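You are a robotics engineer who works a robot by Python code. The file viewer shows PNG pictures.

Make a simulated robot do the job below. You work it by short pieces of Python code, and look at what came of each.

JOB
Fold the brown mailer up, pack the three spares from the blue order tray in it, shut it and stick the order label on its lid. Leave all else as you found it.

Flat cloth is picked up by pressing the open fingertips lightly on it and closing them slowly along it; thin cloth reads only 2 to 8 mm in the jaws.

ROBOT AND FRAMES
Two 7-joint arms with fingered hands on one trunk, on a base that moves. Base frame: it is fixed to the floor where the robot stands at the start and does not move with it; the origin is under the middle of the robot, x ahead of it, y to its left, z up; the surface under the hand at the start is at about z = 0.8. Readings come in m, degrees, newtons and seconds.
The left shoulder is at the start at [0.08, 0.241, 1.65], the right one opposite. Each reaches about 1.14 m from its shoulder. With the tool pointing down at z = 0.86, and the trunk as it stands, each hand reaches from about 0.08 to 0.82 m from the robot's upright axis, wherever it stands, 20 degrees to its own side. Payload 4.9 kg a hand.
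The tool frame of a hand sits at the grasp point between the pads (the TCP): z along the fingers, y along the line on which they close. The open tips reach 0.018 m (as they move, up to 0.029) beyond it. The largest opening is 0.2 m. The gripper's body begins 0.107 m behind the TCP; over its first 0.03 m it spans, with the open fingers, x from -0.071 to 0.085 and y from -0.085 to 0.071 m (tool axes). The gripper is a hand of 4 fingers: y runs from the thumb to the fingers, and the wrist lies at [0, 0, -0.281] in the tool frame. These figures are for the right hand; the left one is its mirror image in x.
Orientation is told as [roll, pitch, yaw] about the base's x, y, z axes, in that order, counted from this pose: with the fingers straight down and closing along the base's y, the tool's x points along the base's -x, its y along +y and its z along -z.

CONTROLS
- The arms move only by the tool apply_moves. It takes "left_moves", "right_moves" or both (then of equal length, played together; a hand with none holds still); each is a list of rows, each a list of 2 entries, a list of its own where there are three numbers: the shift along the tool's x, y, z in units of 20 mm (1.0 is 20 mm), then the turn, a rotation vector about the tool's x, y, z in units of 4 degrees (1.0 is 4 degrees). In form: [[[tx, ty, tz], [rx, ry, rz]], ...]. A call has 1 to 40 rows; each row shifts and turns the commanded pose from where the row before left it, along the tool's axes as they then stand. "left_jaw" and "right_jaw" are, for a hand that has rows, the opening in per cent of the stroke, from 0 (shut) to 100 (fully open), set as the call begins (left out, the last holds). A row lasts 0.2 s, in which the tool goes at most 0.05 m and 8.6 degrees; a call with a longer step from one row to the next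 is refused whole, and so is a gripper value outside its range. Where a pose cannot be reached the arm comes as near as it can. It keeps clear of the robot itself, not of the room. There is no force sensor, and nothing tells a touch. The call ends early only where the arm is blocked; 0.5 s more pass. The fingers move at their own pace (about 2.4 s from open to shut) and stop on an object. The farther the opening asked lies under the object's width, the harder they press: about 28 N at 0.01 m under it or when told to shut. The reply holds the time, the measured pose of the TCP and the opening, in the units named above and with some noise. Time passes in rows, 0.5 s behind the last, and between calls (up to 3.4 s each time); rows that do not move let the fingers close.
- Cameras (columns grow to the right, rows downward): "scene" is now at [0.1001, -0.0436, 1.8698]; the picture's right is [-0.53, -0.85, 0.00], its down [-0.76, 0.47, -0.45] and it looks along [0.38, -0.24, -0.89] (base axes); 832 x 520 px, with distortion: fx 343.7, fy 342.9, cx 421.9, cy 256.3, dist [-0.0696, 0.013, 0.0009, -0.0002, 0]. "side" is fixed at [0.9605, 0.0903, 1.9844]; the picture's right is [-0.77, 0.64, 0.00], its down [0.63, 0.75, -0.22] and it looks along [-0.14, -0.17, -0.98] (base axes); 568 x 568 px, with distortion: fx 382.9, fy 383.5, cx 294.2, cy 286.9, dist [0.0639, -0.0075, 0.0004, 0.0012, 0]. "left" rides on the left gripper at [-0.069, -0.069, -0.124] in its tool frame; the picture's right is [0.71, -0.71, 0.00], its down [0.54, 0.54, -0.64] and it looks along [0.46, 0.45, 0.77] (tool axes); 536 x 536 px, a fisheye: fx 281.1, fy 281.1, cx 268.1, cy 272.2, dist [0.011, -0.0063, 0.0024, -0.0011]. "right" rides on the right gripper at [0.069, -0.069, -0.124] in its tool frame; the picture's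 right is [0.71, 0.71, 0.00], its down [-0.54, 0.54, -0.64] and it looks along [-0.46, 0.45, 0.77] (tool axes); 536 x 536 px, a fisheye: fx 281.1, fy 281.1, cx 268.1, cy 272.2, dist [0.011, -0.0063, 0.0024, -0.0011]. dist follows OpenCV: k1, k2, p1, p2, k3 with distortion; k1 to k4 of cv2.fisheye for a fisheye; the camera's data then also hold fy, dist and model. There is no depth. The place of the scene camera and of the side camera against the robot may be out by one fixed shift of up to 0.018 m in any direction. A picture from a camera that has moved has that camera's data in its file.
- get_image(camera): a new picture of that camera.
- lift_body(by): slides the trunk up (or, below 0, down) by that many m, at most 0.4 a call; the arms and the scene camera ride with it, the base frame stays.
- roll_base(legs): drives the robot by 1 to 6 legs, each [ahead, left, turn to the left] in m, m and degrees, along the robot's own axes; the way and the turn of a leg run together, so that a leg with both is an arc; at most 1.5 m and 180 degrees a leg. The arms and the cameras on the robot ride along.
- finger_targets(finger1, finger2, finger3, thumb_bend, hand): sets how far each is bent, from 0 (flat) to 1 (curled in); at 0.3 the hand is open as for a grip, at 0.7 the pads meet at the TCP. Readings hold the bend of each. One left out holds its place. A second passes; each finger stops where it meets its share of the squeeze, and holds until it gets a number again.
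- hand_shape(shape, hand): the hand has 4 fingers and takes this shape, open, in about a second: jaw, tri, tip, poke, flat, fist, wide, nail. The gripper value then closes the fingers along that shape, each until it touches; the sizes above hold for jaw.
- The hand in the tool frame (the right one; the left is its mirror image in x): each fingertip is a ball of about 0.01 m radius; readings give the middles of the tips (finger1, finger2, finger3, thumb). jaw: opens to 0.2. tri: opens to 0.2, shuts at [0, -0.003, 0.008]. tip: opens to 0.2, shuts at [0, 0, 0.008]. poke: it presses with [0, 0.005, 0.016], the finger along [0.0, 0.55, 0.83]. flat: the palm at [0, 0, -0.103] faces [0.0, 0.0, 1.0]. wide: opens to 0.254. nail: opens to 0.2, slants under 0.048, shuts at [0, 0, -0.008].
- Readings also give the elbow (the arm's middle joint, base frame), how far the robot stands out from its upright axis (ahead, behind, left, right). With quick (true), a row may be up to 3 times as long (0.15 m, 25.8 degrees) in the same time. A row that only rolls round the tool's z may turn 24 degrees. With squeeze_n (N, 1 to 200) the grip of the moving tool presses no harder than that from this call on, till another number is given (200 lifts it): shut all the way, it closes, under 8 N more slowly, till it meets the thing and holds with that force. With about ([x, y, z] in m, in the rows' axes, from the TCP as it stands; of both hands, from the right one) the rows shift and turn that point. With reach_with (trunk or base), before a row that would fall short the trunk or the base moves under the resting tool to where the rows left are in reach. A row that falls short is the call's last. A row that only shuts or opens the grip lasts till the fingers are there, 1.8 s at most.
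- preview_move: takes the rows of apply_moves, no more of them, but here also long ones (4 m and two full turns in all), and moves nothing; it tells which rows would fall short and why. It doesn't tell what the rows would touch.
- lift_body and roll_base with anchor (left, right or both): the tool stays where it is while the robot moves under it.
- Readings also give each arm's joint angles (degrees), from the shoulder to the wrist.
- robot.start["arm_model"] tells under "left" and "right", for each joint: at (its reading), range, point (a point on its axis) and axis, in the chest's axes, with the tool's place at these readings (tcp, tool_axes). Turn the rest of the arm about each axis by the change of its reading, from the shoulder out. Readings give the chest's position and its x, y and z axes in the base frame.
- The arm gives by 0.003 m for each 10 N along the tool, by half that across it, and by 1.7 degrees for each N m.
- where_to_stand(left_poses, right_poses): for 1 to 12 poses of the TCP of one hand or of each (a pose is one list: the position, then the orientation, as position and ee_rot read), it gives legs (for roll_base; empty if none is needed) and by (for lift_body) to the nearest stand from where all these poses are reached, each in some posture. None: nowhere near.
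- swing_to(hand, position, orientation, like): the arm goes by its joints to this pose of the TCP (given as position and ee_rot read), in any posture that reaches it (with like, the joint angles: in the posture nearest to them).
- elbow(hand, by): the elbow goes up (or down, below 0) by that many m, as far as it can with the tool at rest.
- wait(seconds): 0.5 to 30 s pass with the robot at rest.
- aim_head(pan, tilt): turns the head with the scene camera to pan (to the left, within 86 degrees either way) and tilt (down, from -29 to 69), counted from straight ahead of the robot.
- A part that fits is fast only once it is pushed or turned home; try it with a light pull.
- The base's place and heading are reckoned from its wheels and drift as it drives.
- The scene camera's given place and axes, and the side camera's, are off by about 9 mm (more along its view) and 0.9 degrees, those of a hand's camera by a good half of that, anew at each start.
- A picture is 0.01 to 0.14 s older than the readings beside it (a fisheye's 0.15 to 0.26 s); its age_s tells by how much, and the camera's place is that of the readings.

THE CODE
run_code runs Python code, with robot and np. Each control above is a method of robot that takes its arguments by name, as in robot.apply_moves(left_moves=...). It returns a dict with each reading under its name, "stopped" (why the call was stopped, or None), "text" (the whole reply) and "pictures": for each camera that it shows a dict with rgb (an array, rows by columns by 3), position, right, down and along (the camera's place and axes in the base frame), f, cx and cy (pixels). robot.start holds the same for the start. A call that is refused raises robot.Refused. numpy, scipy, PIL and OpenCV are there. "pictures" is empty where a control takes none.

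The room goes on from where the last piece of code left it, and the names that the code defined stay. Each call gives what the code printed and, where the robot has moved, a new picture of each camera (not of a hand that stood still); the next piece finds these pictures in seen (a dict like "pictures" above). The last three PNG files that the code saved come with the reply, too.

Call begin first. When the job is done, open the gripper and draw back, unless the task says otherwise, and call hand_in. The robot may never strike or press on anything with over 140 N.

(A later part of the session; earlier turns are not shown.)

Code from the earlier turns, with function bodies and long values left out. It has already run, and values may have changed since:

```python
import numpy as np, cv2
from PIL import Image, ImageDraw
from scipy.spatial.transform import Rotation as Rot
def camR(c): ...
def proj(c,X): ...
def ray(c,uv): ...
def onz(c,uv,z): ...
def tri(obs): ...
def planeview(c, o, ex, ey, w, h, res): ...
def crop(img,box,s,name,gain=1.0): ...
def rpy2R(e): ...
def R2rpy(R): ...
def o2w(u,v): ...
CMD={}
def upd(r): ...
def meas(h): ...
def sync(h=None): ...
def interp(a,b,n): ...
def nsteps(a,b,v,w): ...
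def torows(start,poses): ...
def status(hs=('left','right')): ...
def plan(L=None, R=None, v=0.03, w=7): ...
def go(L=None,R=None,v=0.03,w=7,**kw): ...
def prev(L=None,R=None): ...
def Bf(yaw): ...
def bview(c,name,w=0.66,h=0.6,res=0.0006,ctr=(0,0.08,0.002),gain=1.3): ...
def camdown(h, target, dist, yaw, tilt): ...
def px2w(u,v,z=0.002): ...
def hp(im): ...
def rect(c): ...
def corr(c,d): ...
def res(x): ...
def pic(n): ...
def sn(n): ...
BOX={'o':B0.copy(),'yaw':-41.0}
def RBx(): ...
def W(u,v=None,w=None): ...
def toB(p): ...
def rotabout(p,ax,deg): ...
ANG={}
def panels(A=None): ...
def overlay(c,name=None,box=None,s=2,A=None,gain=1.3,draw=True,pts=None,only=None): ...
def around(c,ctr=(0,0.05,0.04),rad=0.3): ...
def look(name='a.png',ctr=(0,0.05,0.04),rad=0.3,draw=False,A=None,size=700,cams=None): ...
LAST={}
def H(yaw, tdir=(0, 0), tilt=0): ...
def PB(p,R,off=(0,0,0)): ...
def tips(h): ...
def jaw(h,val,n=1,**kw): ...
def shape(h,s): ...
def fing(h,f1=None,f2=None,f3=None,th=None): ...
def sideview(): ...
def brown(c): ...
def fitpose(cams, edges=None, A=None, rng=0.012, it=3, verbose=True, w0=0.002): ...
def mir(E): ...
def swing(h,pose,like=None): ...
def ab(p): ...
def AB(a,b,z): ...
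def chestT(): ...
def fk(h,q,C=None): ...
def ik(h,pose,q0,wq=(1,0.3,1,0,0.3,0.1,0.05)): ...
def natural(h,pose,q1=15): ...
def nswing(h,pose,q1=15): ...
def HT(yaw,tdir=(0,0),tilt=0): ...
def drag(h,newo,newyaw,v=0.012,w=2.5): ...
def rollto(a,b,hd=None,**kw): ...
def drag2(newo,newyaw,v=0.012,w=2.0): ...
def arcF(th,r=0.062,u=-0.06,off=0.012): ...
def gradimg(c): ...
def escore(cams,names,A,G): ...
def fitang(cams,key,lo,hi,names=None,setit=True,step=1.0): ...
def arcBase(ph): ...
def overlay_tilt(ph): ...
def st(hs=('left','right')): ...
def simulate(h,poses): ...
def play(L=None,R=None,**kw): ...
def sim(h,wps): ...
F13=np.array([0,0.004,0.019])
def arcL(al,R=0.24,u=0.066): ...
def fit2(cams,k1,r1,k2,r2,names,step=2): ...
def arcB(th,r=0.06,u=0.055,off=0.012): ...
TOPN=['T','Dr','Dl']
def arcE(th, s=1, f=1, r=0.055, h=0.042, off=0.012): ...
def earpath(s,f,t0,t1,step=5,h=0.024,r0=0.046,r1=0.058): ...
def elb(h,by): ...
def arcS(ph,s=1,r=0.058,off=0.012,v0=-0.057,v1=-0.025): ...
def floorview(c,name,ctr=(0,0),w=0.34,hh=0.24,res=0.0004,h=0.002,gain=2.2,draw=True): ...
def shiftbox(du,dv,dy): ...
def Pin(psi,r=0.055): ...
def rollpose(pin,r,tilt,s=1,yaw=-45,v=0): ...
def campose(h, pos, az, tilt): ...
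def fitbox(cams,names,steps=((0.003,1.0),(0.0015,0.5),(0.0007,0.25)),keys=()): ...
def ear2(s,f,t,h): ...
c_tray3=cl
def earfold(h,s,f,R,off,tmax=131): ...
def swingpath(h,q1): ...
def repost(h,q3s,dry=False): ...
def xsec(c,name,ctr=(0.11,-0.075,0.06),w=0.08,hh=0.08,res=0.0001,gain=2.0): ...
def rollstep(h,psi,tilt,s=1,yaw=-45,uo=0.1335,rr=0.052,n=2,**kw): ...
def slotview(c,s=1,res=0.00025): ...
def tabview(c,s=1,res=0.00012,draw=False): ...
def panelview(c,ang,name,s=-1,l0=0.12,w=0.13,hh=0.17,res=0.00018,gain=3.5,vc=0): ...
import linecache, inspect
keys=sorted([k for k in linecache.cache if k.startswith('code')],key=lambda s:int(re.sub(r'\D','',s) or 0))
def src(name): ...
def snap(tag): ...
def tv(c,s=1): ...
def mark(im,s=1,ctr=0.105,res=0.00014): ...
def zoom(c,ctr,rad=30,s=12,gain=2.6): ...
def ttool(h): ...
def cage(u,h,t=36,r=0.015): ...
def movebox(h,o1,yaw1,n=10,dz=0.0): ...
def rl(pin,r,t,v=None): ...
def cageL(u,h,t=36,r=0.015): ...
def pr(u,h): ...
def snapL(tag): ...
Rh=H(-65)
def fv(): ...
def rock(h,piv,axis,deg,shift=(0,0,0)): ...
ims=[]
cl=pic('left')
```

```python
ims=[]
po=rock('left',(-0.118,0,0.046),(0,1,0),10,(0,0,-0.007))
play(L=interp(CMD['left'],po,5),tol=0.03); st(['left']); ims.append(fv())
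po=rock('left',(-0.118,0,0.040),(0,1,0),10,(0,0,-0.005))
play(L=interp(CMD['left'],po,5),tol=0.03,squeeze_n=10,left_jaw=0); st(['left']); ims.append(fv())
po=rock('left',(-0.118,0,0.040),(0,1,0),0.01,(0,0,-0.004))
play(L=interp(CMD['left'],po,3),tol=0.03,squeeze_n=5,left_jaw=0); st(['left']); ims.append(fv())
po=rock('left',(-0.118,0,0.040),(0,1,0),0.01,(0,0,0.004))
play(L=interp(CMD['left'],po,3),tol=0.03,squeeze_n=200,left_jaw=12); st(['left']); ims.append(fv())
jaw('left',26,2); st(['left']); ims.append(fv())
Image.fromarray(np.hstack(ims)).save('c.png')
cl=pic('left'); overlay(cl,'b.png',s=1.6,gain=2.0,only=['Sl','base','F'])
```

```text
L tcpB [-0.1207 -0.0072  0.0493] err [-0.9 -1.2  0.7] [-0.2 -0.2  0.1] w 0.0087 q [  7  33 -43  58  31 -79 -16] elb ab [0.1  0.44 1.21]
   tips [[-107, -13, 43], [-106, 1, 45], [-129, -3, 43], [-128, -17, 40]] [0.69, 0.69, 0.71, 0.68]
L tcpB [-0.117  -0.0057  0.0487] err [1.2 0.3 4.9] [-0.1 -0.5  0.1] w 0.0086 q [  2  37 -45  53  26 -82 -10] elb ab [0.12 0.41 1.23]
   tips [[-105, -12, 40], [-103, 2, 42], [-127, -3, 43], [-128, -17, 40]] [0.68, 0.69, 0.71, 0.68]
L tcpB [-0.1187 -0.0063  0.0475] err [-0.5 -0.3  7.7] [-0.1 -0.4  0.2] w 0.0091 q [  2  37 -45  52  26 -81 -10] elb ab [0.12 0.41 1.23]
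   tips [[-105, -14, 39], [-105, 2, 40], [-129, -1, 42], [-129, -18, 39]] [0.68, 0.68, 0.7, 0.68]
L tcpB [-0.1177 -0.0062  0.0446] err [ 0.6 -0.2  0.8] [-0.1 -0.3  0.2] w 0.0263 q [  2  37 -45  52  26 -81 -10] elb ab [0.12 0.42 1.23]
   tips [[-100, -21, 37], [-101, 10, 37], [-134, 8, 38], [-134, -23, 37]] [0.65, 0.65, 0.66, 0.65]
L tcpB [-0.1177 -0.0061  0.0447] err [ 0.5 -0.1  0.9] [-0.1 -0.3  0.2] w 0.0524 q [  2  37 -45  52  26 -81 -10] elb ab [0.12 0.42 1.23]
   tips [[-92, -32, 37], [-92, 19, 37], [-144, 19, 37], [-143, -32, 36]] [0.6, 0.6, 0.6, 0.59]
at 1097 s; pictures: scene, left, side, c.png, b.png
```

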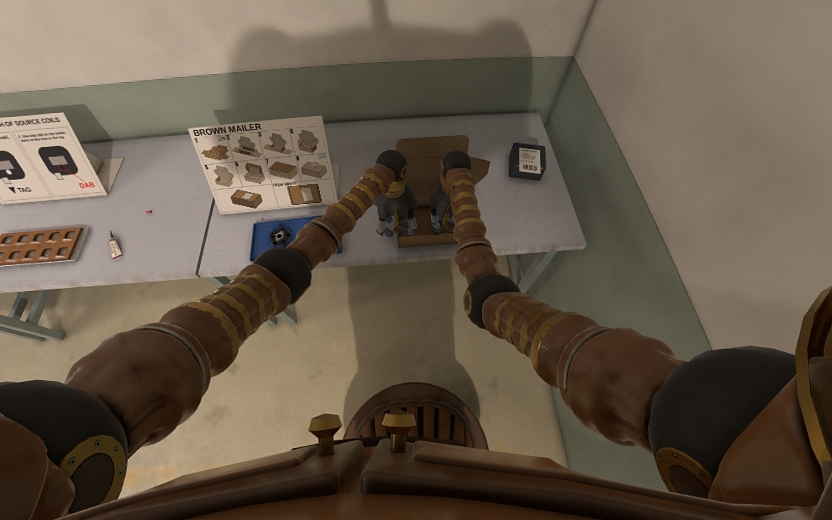

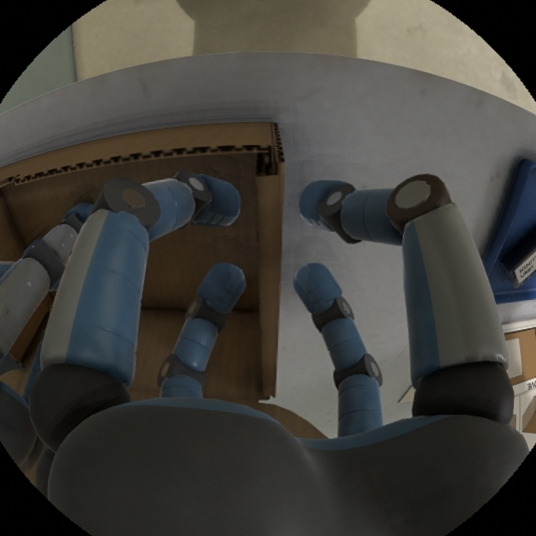

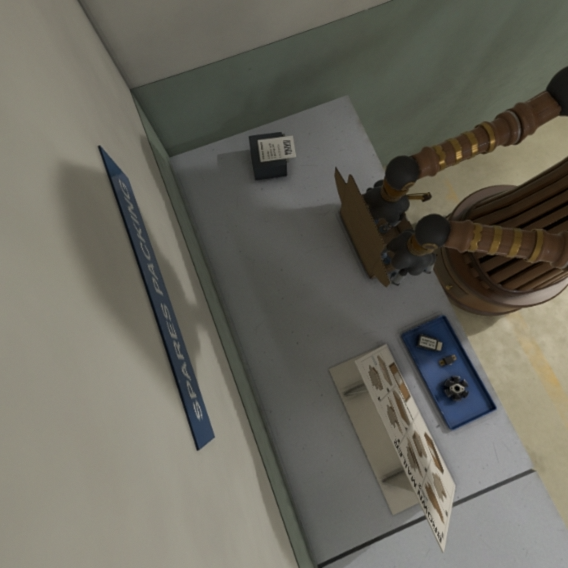

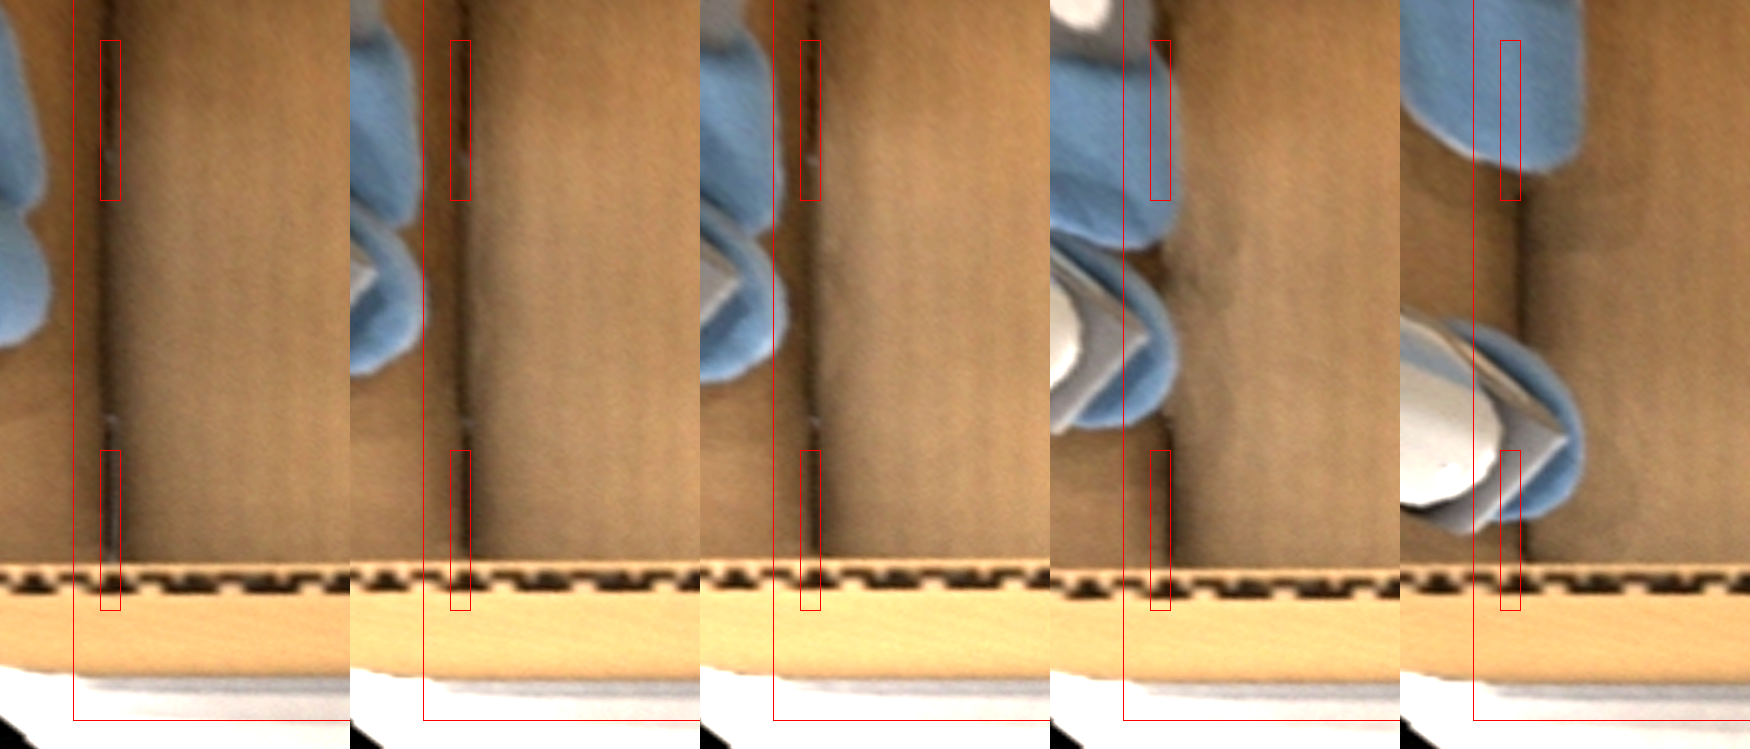

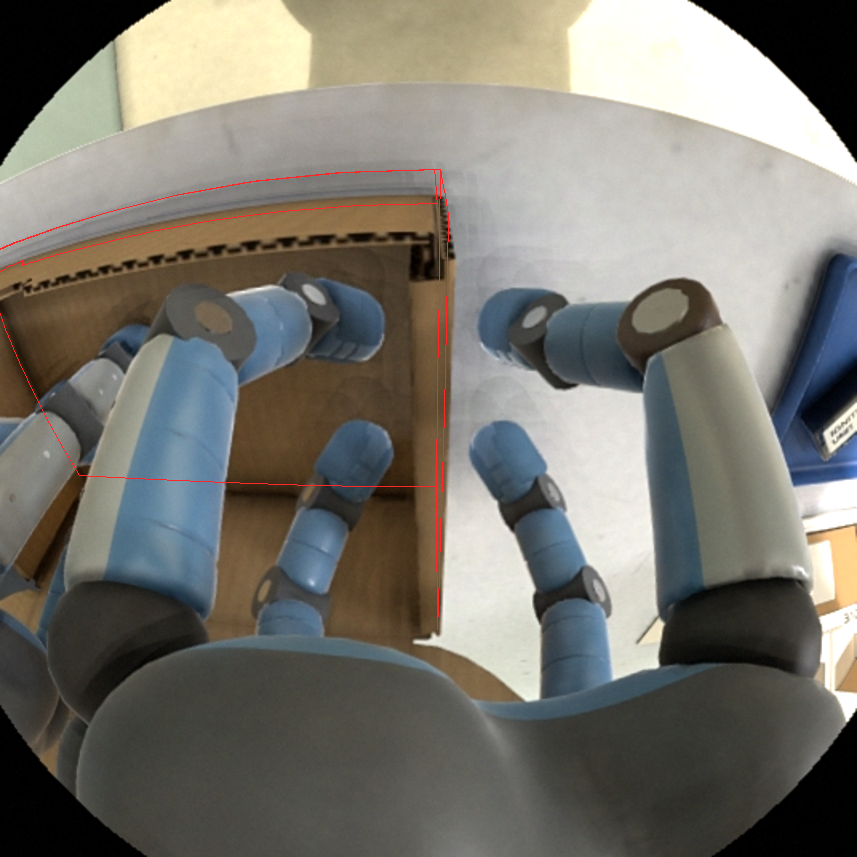

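```python
shiftbox(0.0005,0.006,-0.5); V0=0.0
go(L=[rl((0.092,0.125),0.036,4,v=-0.01)],v=0.015)
go(L=[cageL(0.120,0.118,30)],v=0.012,left_jaw=5); jaw('left',5,2)
go(L=[cageL(0.1155,0.102)],v=0.005); st(['left'])
ims=[fv()]; cls=[pic('left')]
for hh in (0.094,0.086,0.079):
    go(L=[cageL(0.114,hh)],v=0.003,tol=0.03); st(['left']); ims.append(fv()); cls.append(pic('left'))
Image.fromarray(np.hstack(ims)).save('c.png')
Image.fromarray(np.hstack([overlay(c,None,box=(220,80,350,350),s=2.6,gain=2.2,only=['Sl']) for c in cls])).save('b.png')
```

```text
{'o': array([ 0.47739379, -0.07064999,  0.8       ]), 'yaw': np.float64(-18.4)} [0.476  0.0795 0.8   ]
L tcpB [-1.293e-01 -1.000e-04  1.030e-01] err [-0.5 -0.1  0.8] [-0.4 -0.1  0.1] w 0.0093 q [ 15  30 -33  61  51 -78 -34] elb ab [0.08 0.48 1.2 ]
   tips [[-117, -11, 102], [-117, 10, 103], [-133, 10, 91], [-133, -10, 91]] [0.68, 0.68, 0.68, 0.68]
L tcpB [-0.1304 -0.0004  0.0979] err [-3.1 -0.4  3.7] [-0.1 -0.4  0.5] w 0.0096 q [ 15  30 -33  60  52 -77 -35] elb ab [0.08 0.48 1.2 ]
   tips [[-118, -11, 97], [-116, 10, 97], [-132, 10, 87], [-134, -11, 86]] [0.68, 0.68, 0.7, 0.68]
L tcpB [-0.1273  0.0004  0.0909] err [-0.   0.4  4.7] [-0.2 -0.5  0.4] w 0.0105 q [ 14  30 -33  58  52 -76 -36] elb ab [0.08 0.47 1.2 ]
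   tips [[-113, -10, 91], [-113, 9, 92], [-134, 13, 73], [-131, -10, 79]] [0.68, 0.68, 0.65, 0.68]
L tcpB [-0.13    0.0005  0.0918] err [-2.7  0.5 12.6] [ 0.  -0.9  0.3] w 0.0095 q [ 14  30 -33  58  53 -76 -36] elb ab [0.08 0.48 1.2 ]
   tips [[-114, -10, 92], [-115, 10, 93], [-133, 10, 80], [-134, -10, 80]] [0.67, 0.68, 0.68, 0.68]
at 1106 s; pictures: scene, right, left, side, c.png, b.png
```

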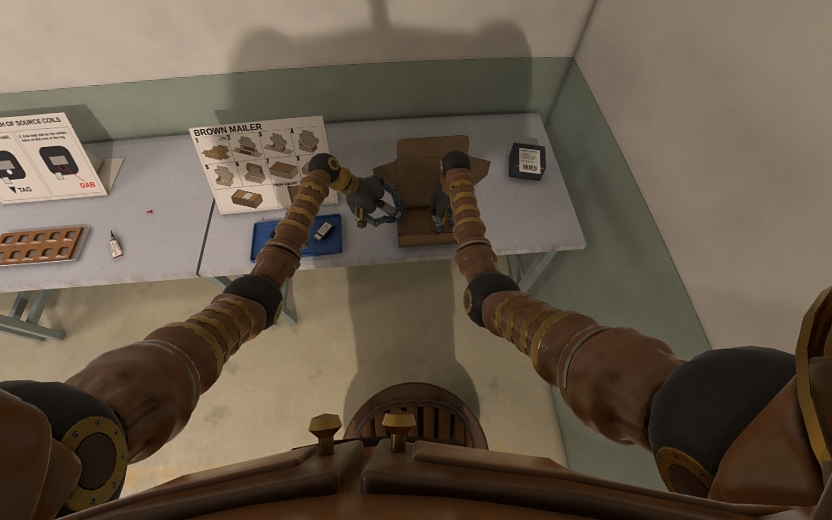

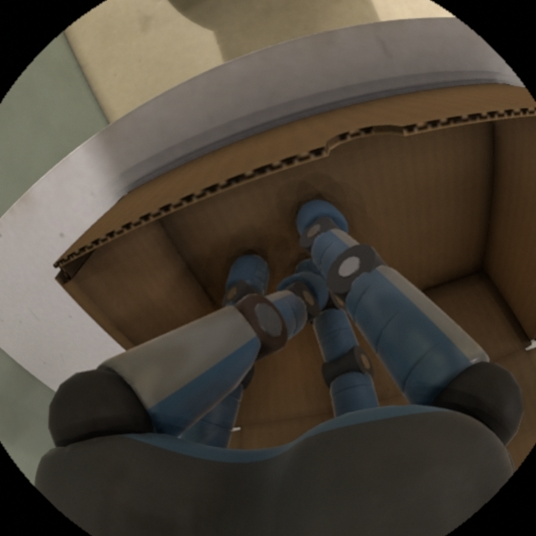

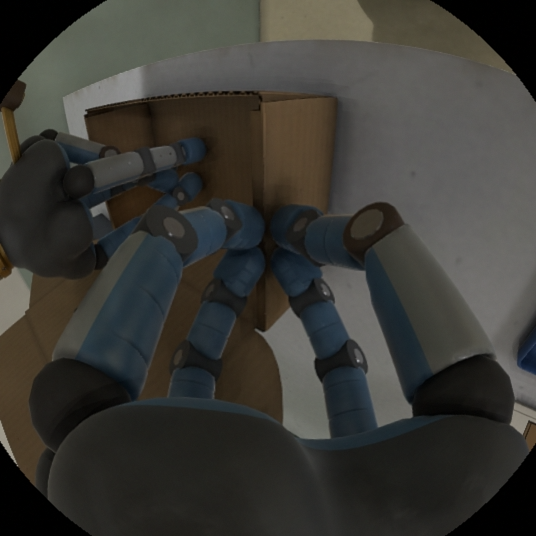

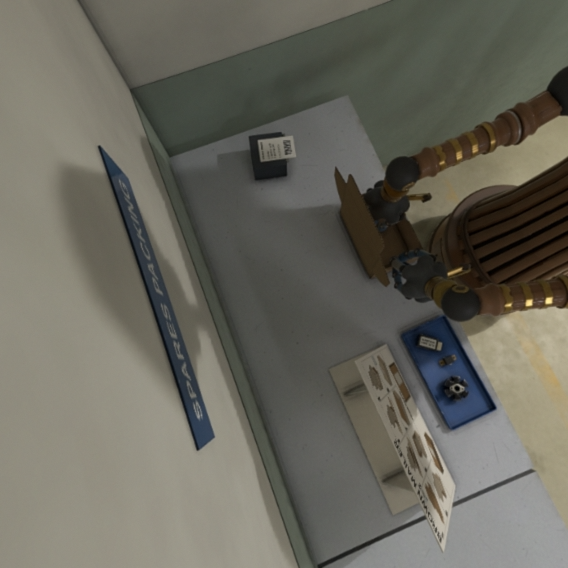

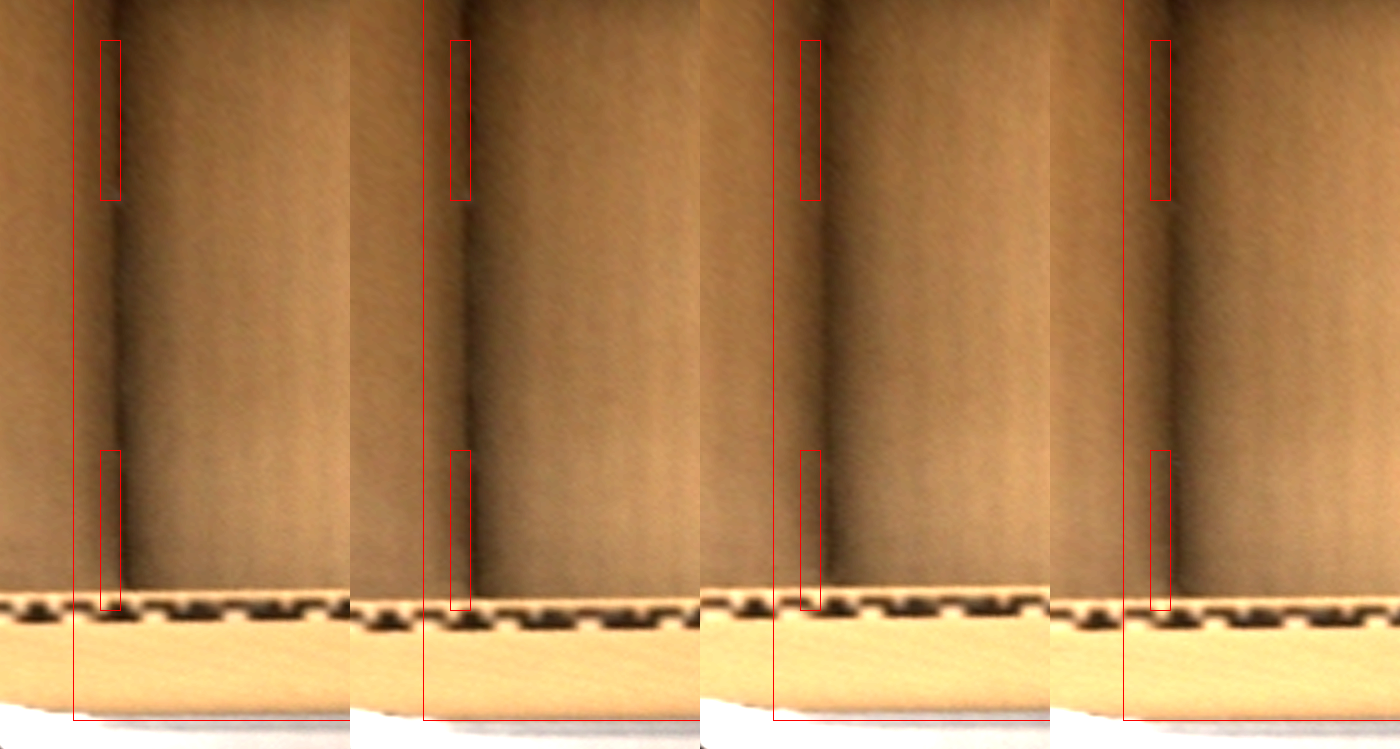

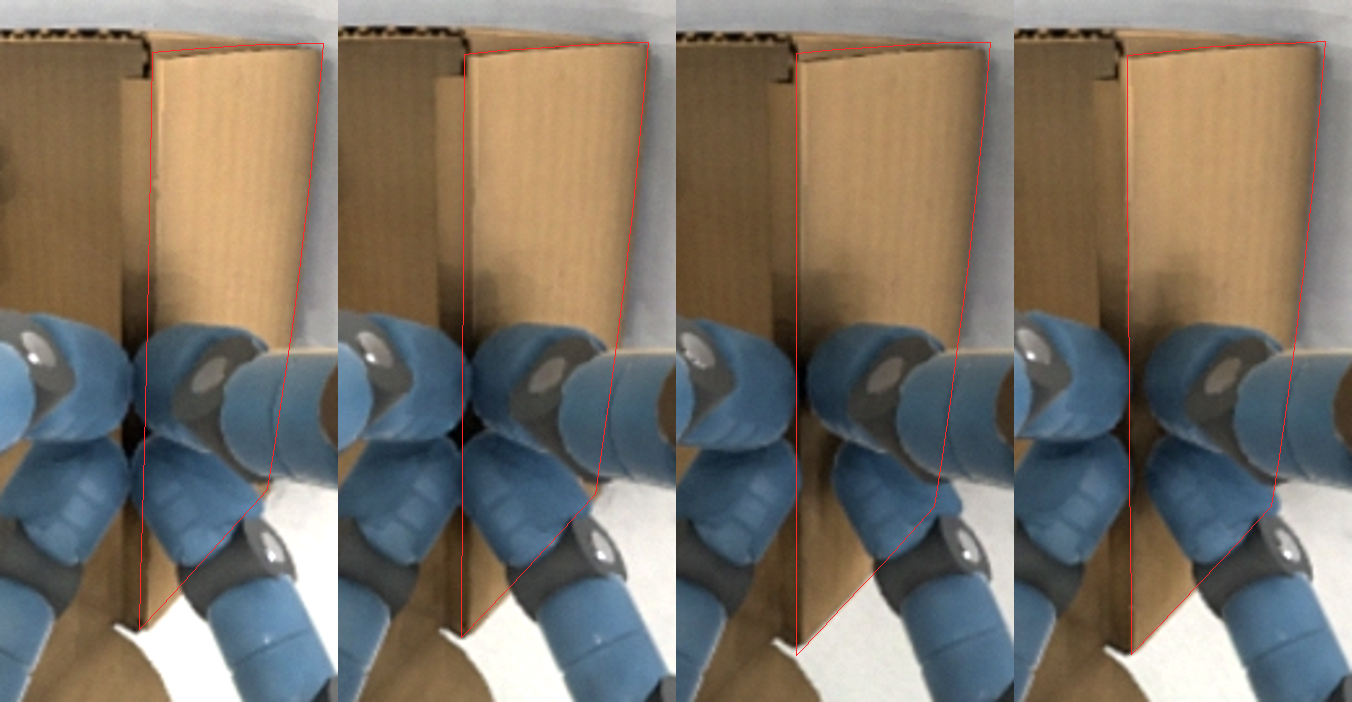

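```python
go(L=[cageL(0.1145,0.095)],v=0.004,tol=0.03); jaw('left',18,2)
go(L=[cageL(0.1145,0.115),cageL(0.17,0.17,25)],v=0.012,tol=0.03)
go(R=[PB((0.052,-0.008,0.03),Rh,F13),PB((0.045,-0.015,0.15),Rh,F13),PB((0.20,-0.05,0.17),H(-45,(-1,0),15),F13)],v=0.015)
st()
cl=pic('left'); cr=pic('right'); ANG['Il']=180
look('a.png',ctr=(0,0,0.08),rad=0.25,draw=False); cs=[LAST['scene'],LAST['side']]
Image.fromarray(np.hstack([np.clip(cl['rgb']*2.0,0,255).astype(np.uint8),np.clip(cr['rgb']*2.0,0,255).astype(np.uint8)])).resize((1608,804),Image.LANCZOS).save('c.png')
fitang(cs,'B',76,100,TOPN,step=0.5)
crop(c_tray3['rgb'],(40,70,230,220),6,'b.png',gain=1.8)
```

```text
L tcpB [-0.1818 -0.0011  0.1734] err [ 1.2 -1.1  0.6] [-0.4 -0.4  0.5] w 0.0369 q [ 19  30 -35  75  41 -92 -25] elb ab [0.08 0.5  1.2 ]
   tips [[-160, -20, 175], [-160, 19, 174], [-197, 19, 158], [-196, -21, 158]] [0.63, 0.63, 0.63, 0.63]
R tcpB [ 0.2091 -0.0523  0.1869] err [ 1.5  0.6 -0.7] [0.2 0.  0.2] w 0.0001 q [  -6   26   26   83    3 -112  -64] elb ab [ 0.04 -0.04  1.18]
   tips [[185, -66, 174], [181, -27, 175], [219, -33, 165], [193, -34, 200]] [0.59, 0.56, 0.59, 0.76]
B [(85.5, 311.5)] med 102.3
at 1118 s; pictures: scene, right, left, side, a.png, c.png, b.png
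```

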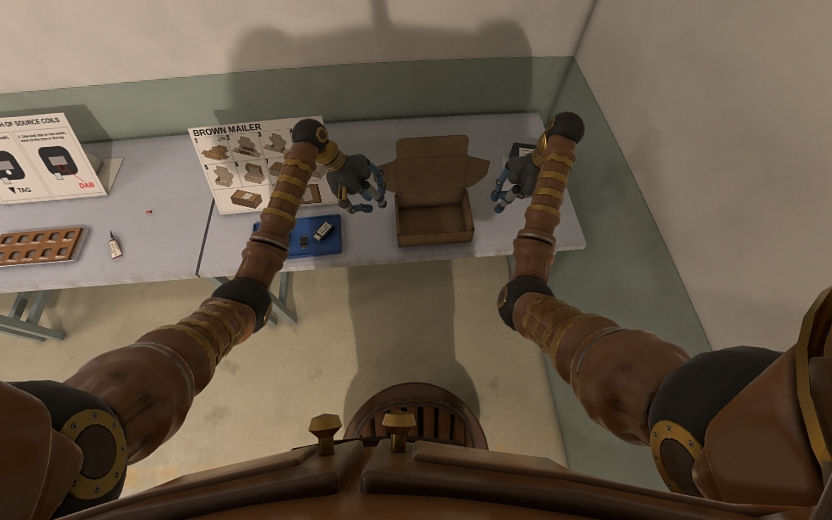

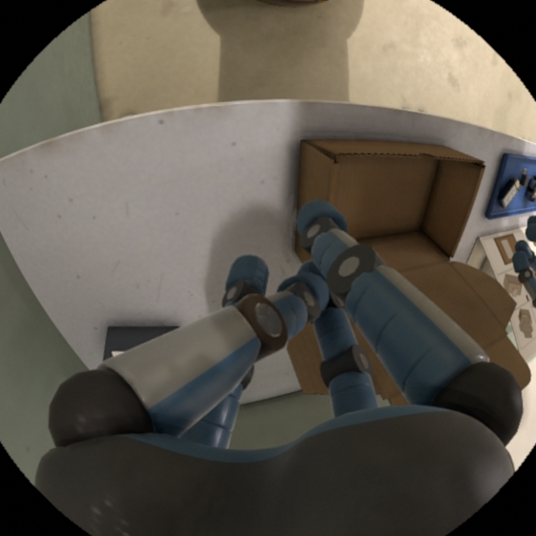

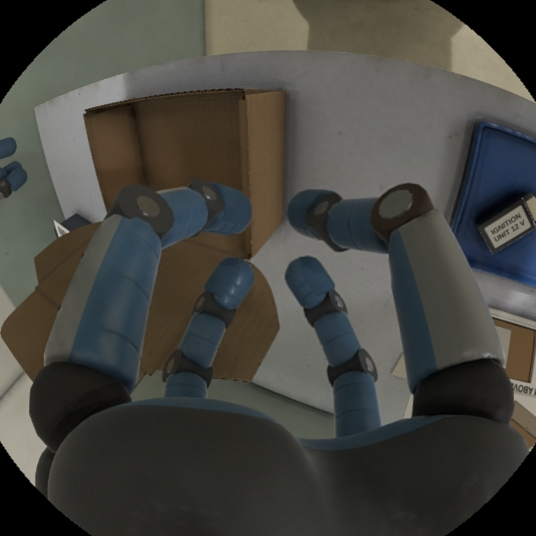

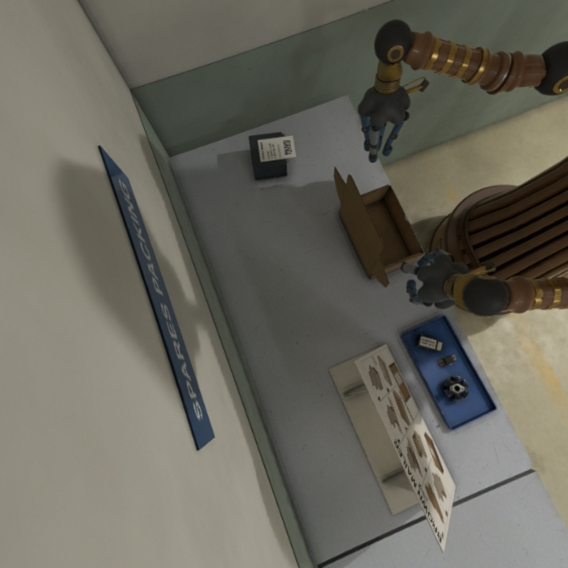

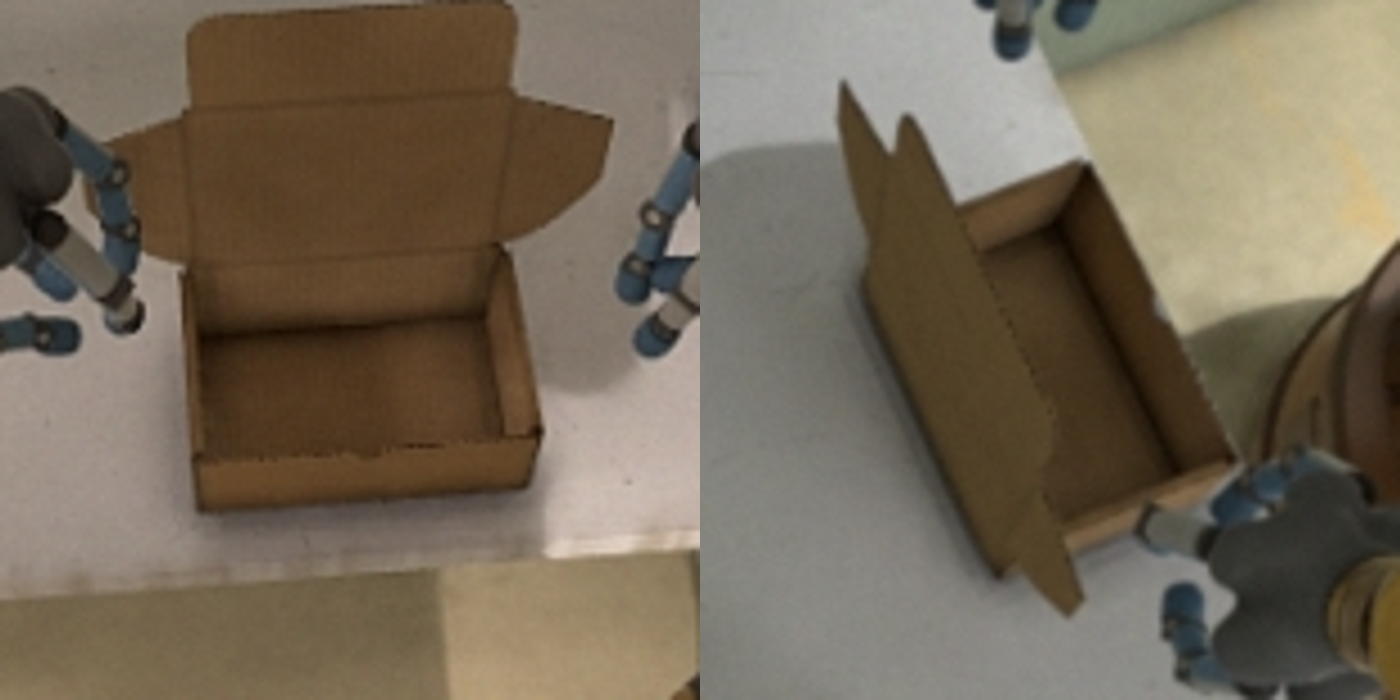

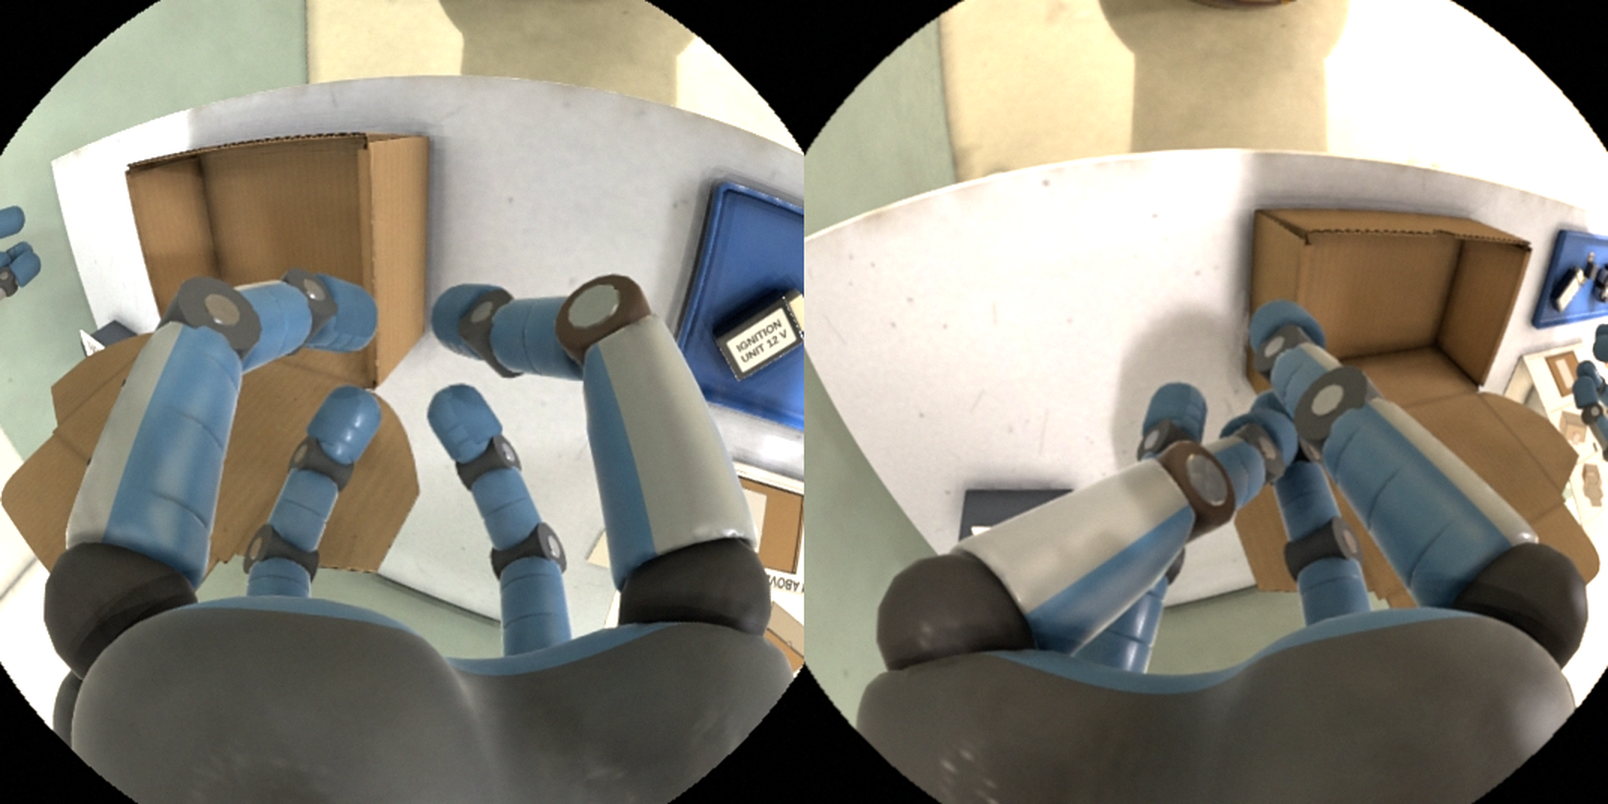

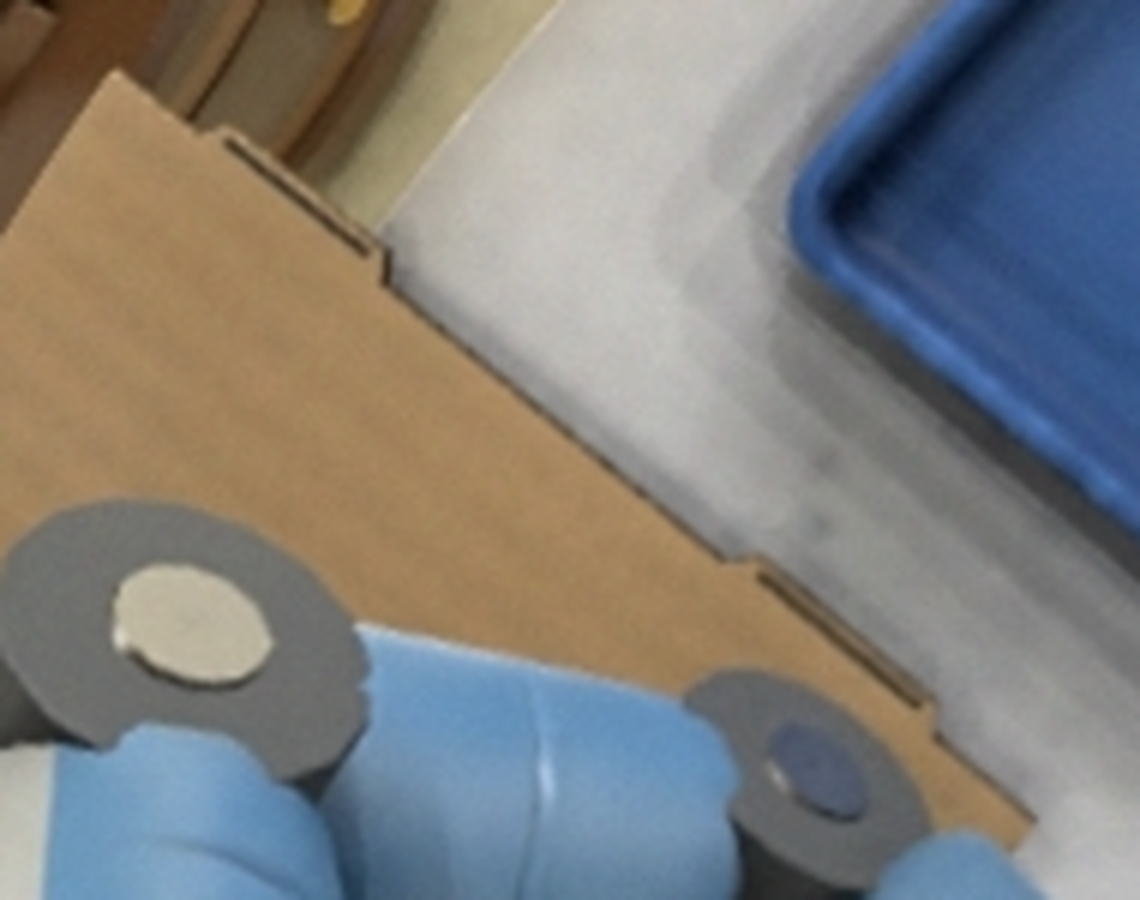

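```python
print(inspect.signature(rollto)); 
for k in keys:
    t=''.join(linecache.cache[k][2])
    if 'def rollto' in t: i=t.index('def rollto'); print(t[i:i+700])
def PT(a,b,h,R,off=(0,0,0.008)): return (AB(a,b,0.8+h)-R@np.array(off,float),R)
def HT(yaw,tdir=(0,0),tilt=0):
    k=BOX['yaw']; BOX['yaw']=-17.9; R=H(yaw,tdir,tilt); BOX['yaw']=k; return R
go(L=[PT(0.45,0.42,0.16,HT(-135))],v=0.025,left_jaw=85); st(['left'])
rollto(-0.19,0.235,-19.9,'both'); sync(); st()
t1=pic('left')
go(L=[PT(0.45,0.52,0.13,HT(-135))],v=0.02); t2=pic('left')
go(L=[PT(0.45,0.60,0.13,HT(-135))],v=0.02); t3=pic('left'); st(['left'])
Image.fromarray(np.hstack([np.clip(c['rgb'][60:400,100:440]*2.0,0,255).astype(np.uint8) for c in (t1,t2,t3)])).resize((1836,612),Image.LANCZOS).save('c.png')
```

```text
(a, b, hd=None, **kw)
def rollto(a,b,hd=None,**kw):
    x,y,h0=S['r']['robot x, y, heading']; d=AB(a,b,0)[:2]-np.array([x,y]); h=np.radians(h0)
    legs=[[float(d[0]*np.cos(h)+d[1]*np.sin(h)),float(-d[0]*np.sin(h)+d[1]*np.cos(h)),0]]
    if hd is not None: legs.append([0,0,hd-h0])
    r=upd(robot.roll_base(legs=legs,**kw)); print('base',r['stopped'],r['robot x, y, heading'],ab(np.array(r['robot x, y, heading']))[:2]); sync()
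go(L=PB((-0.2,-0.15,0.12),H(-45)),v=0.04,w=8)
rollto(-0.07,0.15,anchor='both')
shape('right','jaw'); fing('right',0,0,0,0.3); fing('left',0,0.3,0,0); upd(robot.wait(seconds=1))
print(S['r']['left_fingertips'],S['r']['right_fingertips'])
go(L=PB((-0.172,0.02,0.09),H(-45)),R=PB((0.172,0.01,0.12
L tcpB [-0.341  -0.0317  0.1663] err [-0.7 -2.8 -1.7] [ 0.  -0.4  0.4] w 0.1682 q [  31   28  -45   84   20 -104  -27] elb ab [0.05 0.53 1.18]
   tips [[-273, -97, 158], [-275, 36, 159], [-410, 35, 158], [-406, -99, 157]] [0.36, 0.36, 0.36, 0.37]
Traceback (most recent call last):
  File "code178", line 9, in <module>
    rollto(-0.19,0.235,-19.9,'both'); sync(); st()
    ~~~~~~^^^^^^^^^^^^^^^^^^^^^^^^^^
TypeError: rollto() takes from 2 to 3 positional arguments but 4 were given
at 1120 s; pictures: scene, left, side
```

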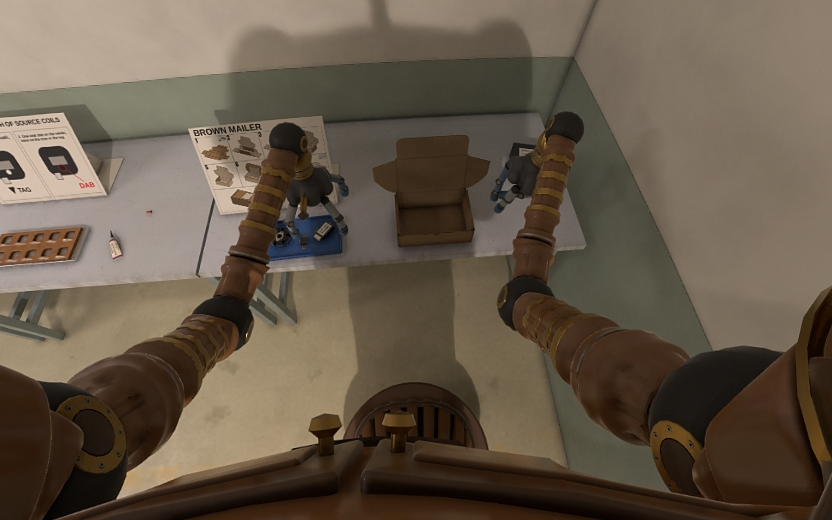

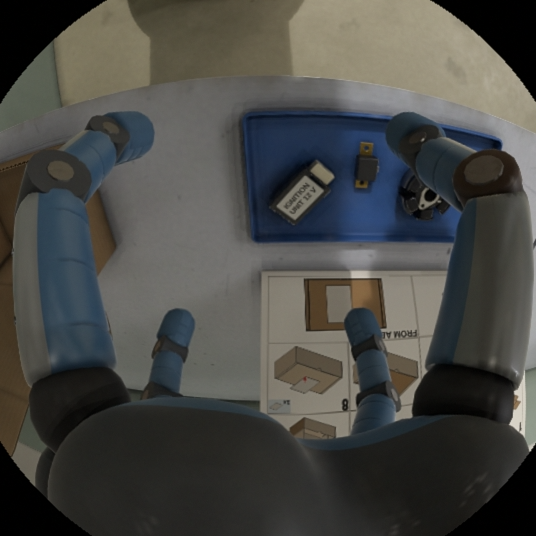

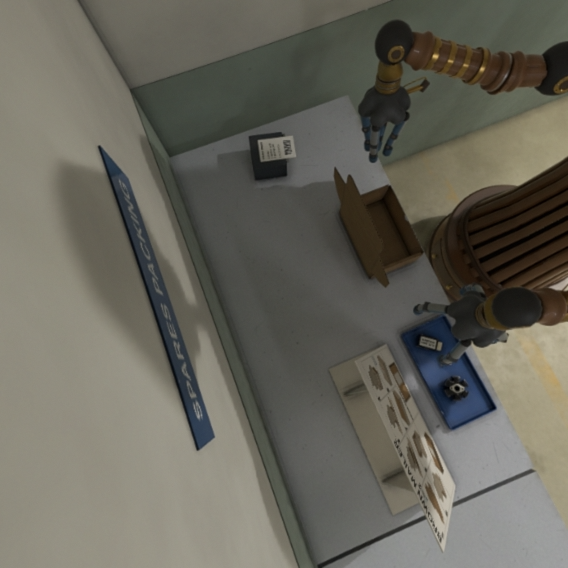

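```python
t1=pic('left')
go(L=[PT(0.45,0.51,0.11,HT(-135))],v=0.02); t2=pic('left')
go(L=[PT(0.45,0.59,0.11,HT(-135))],v=0.02); t3=pic('left'); st(['left'])
def tview(c,h,ctr=(0.46,0.53),w=0.26,hh=0.15,res=0.0003,gain=2.2):
    ea=AB(1,0,0)-AB(0,0,0); eb=AB(0,1,0)-AB(0,0,0)
    im=np.clip(planeview(c,AB(ctr[0],ctr[1],0.8+h),-eb,-ea,w,hh,res).astype(float)*gain,0,255).astype(np.uint8).copy()
    for b in np.arange(-0.5,0.8,0.02):
        x=int(-(b-ctr[1])/res+im.shape[1]/2)
        if 0<=x<im.shape[1]: cv2.line(im,(x,0),(x,8),(255,255,0),1); cv2.putText(im,'%d'%round(b*1000),(x-12,20),0,0.38,(255,255,0))
    for a in np.arange(0.3,0.9,0.02):
        y=int(-(a-ctr[0])/res+im.shape[0]/2)
        if 0<=y<im.shape[0]: cv2.line(im,(0,y),(8,y),(255,255,0),1); cv2.putText(im,'%d'%round(a*1000),(10,y+4),0,0.38,(255,255,0))
    return im
Image.fromarray(np.vstack([tview(c,0.02) for c in (t1,t2,t3)])).save('c.png')
Image.fromarray(np.hstack([np.clip(c['rgb'][80:340,130:410]*2.2,0,255).astype(np.uint8) for c in (t2,t3)])).resize((1680,780),Image.LANCZOS).save('b.png')
for c in (t1,t2,t3): print(np.round(ab(np.array(c['position'])),4))
```

```text
L tcpB [-0.5084 -0.0338  0.1138] err [ 1.9 -3.3 -4.2] [-0.1 -0.5  0.4] w 0.1691 q [ 43  29 -43  75  20 -96 -44] elb ab [0.03 0.58 1.19]
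   tips [[-441, -99, 106], [-442, 34, 107], [-577, 33, 105], [-573, -101, 105]] [0.36, 0.36, 0.36, 0.37]
[0.357  0.4218 1.089 ]
[0.3579 0.5104 1.0367]
[0.3565 0.59   1.0361]
at 1123 s; pictures: scene, left, side, c.png, b.png
```

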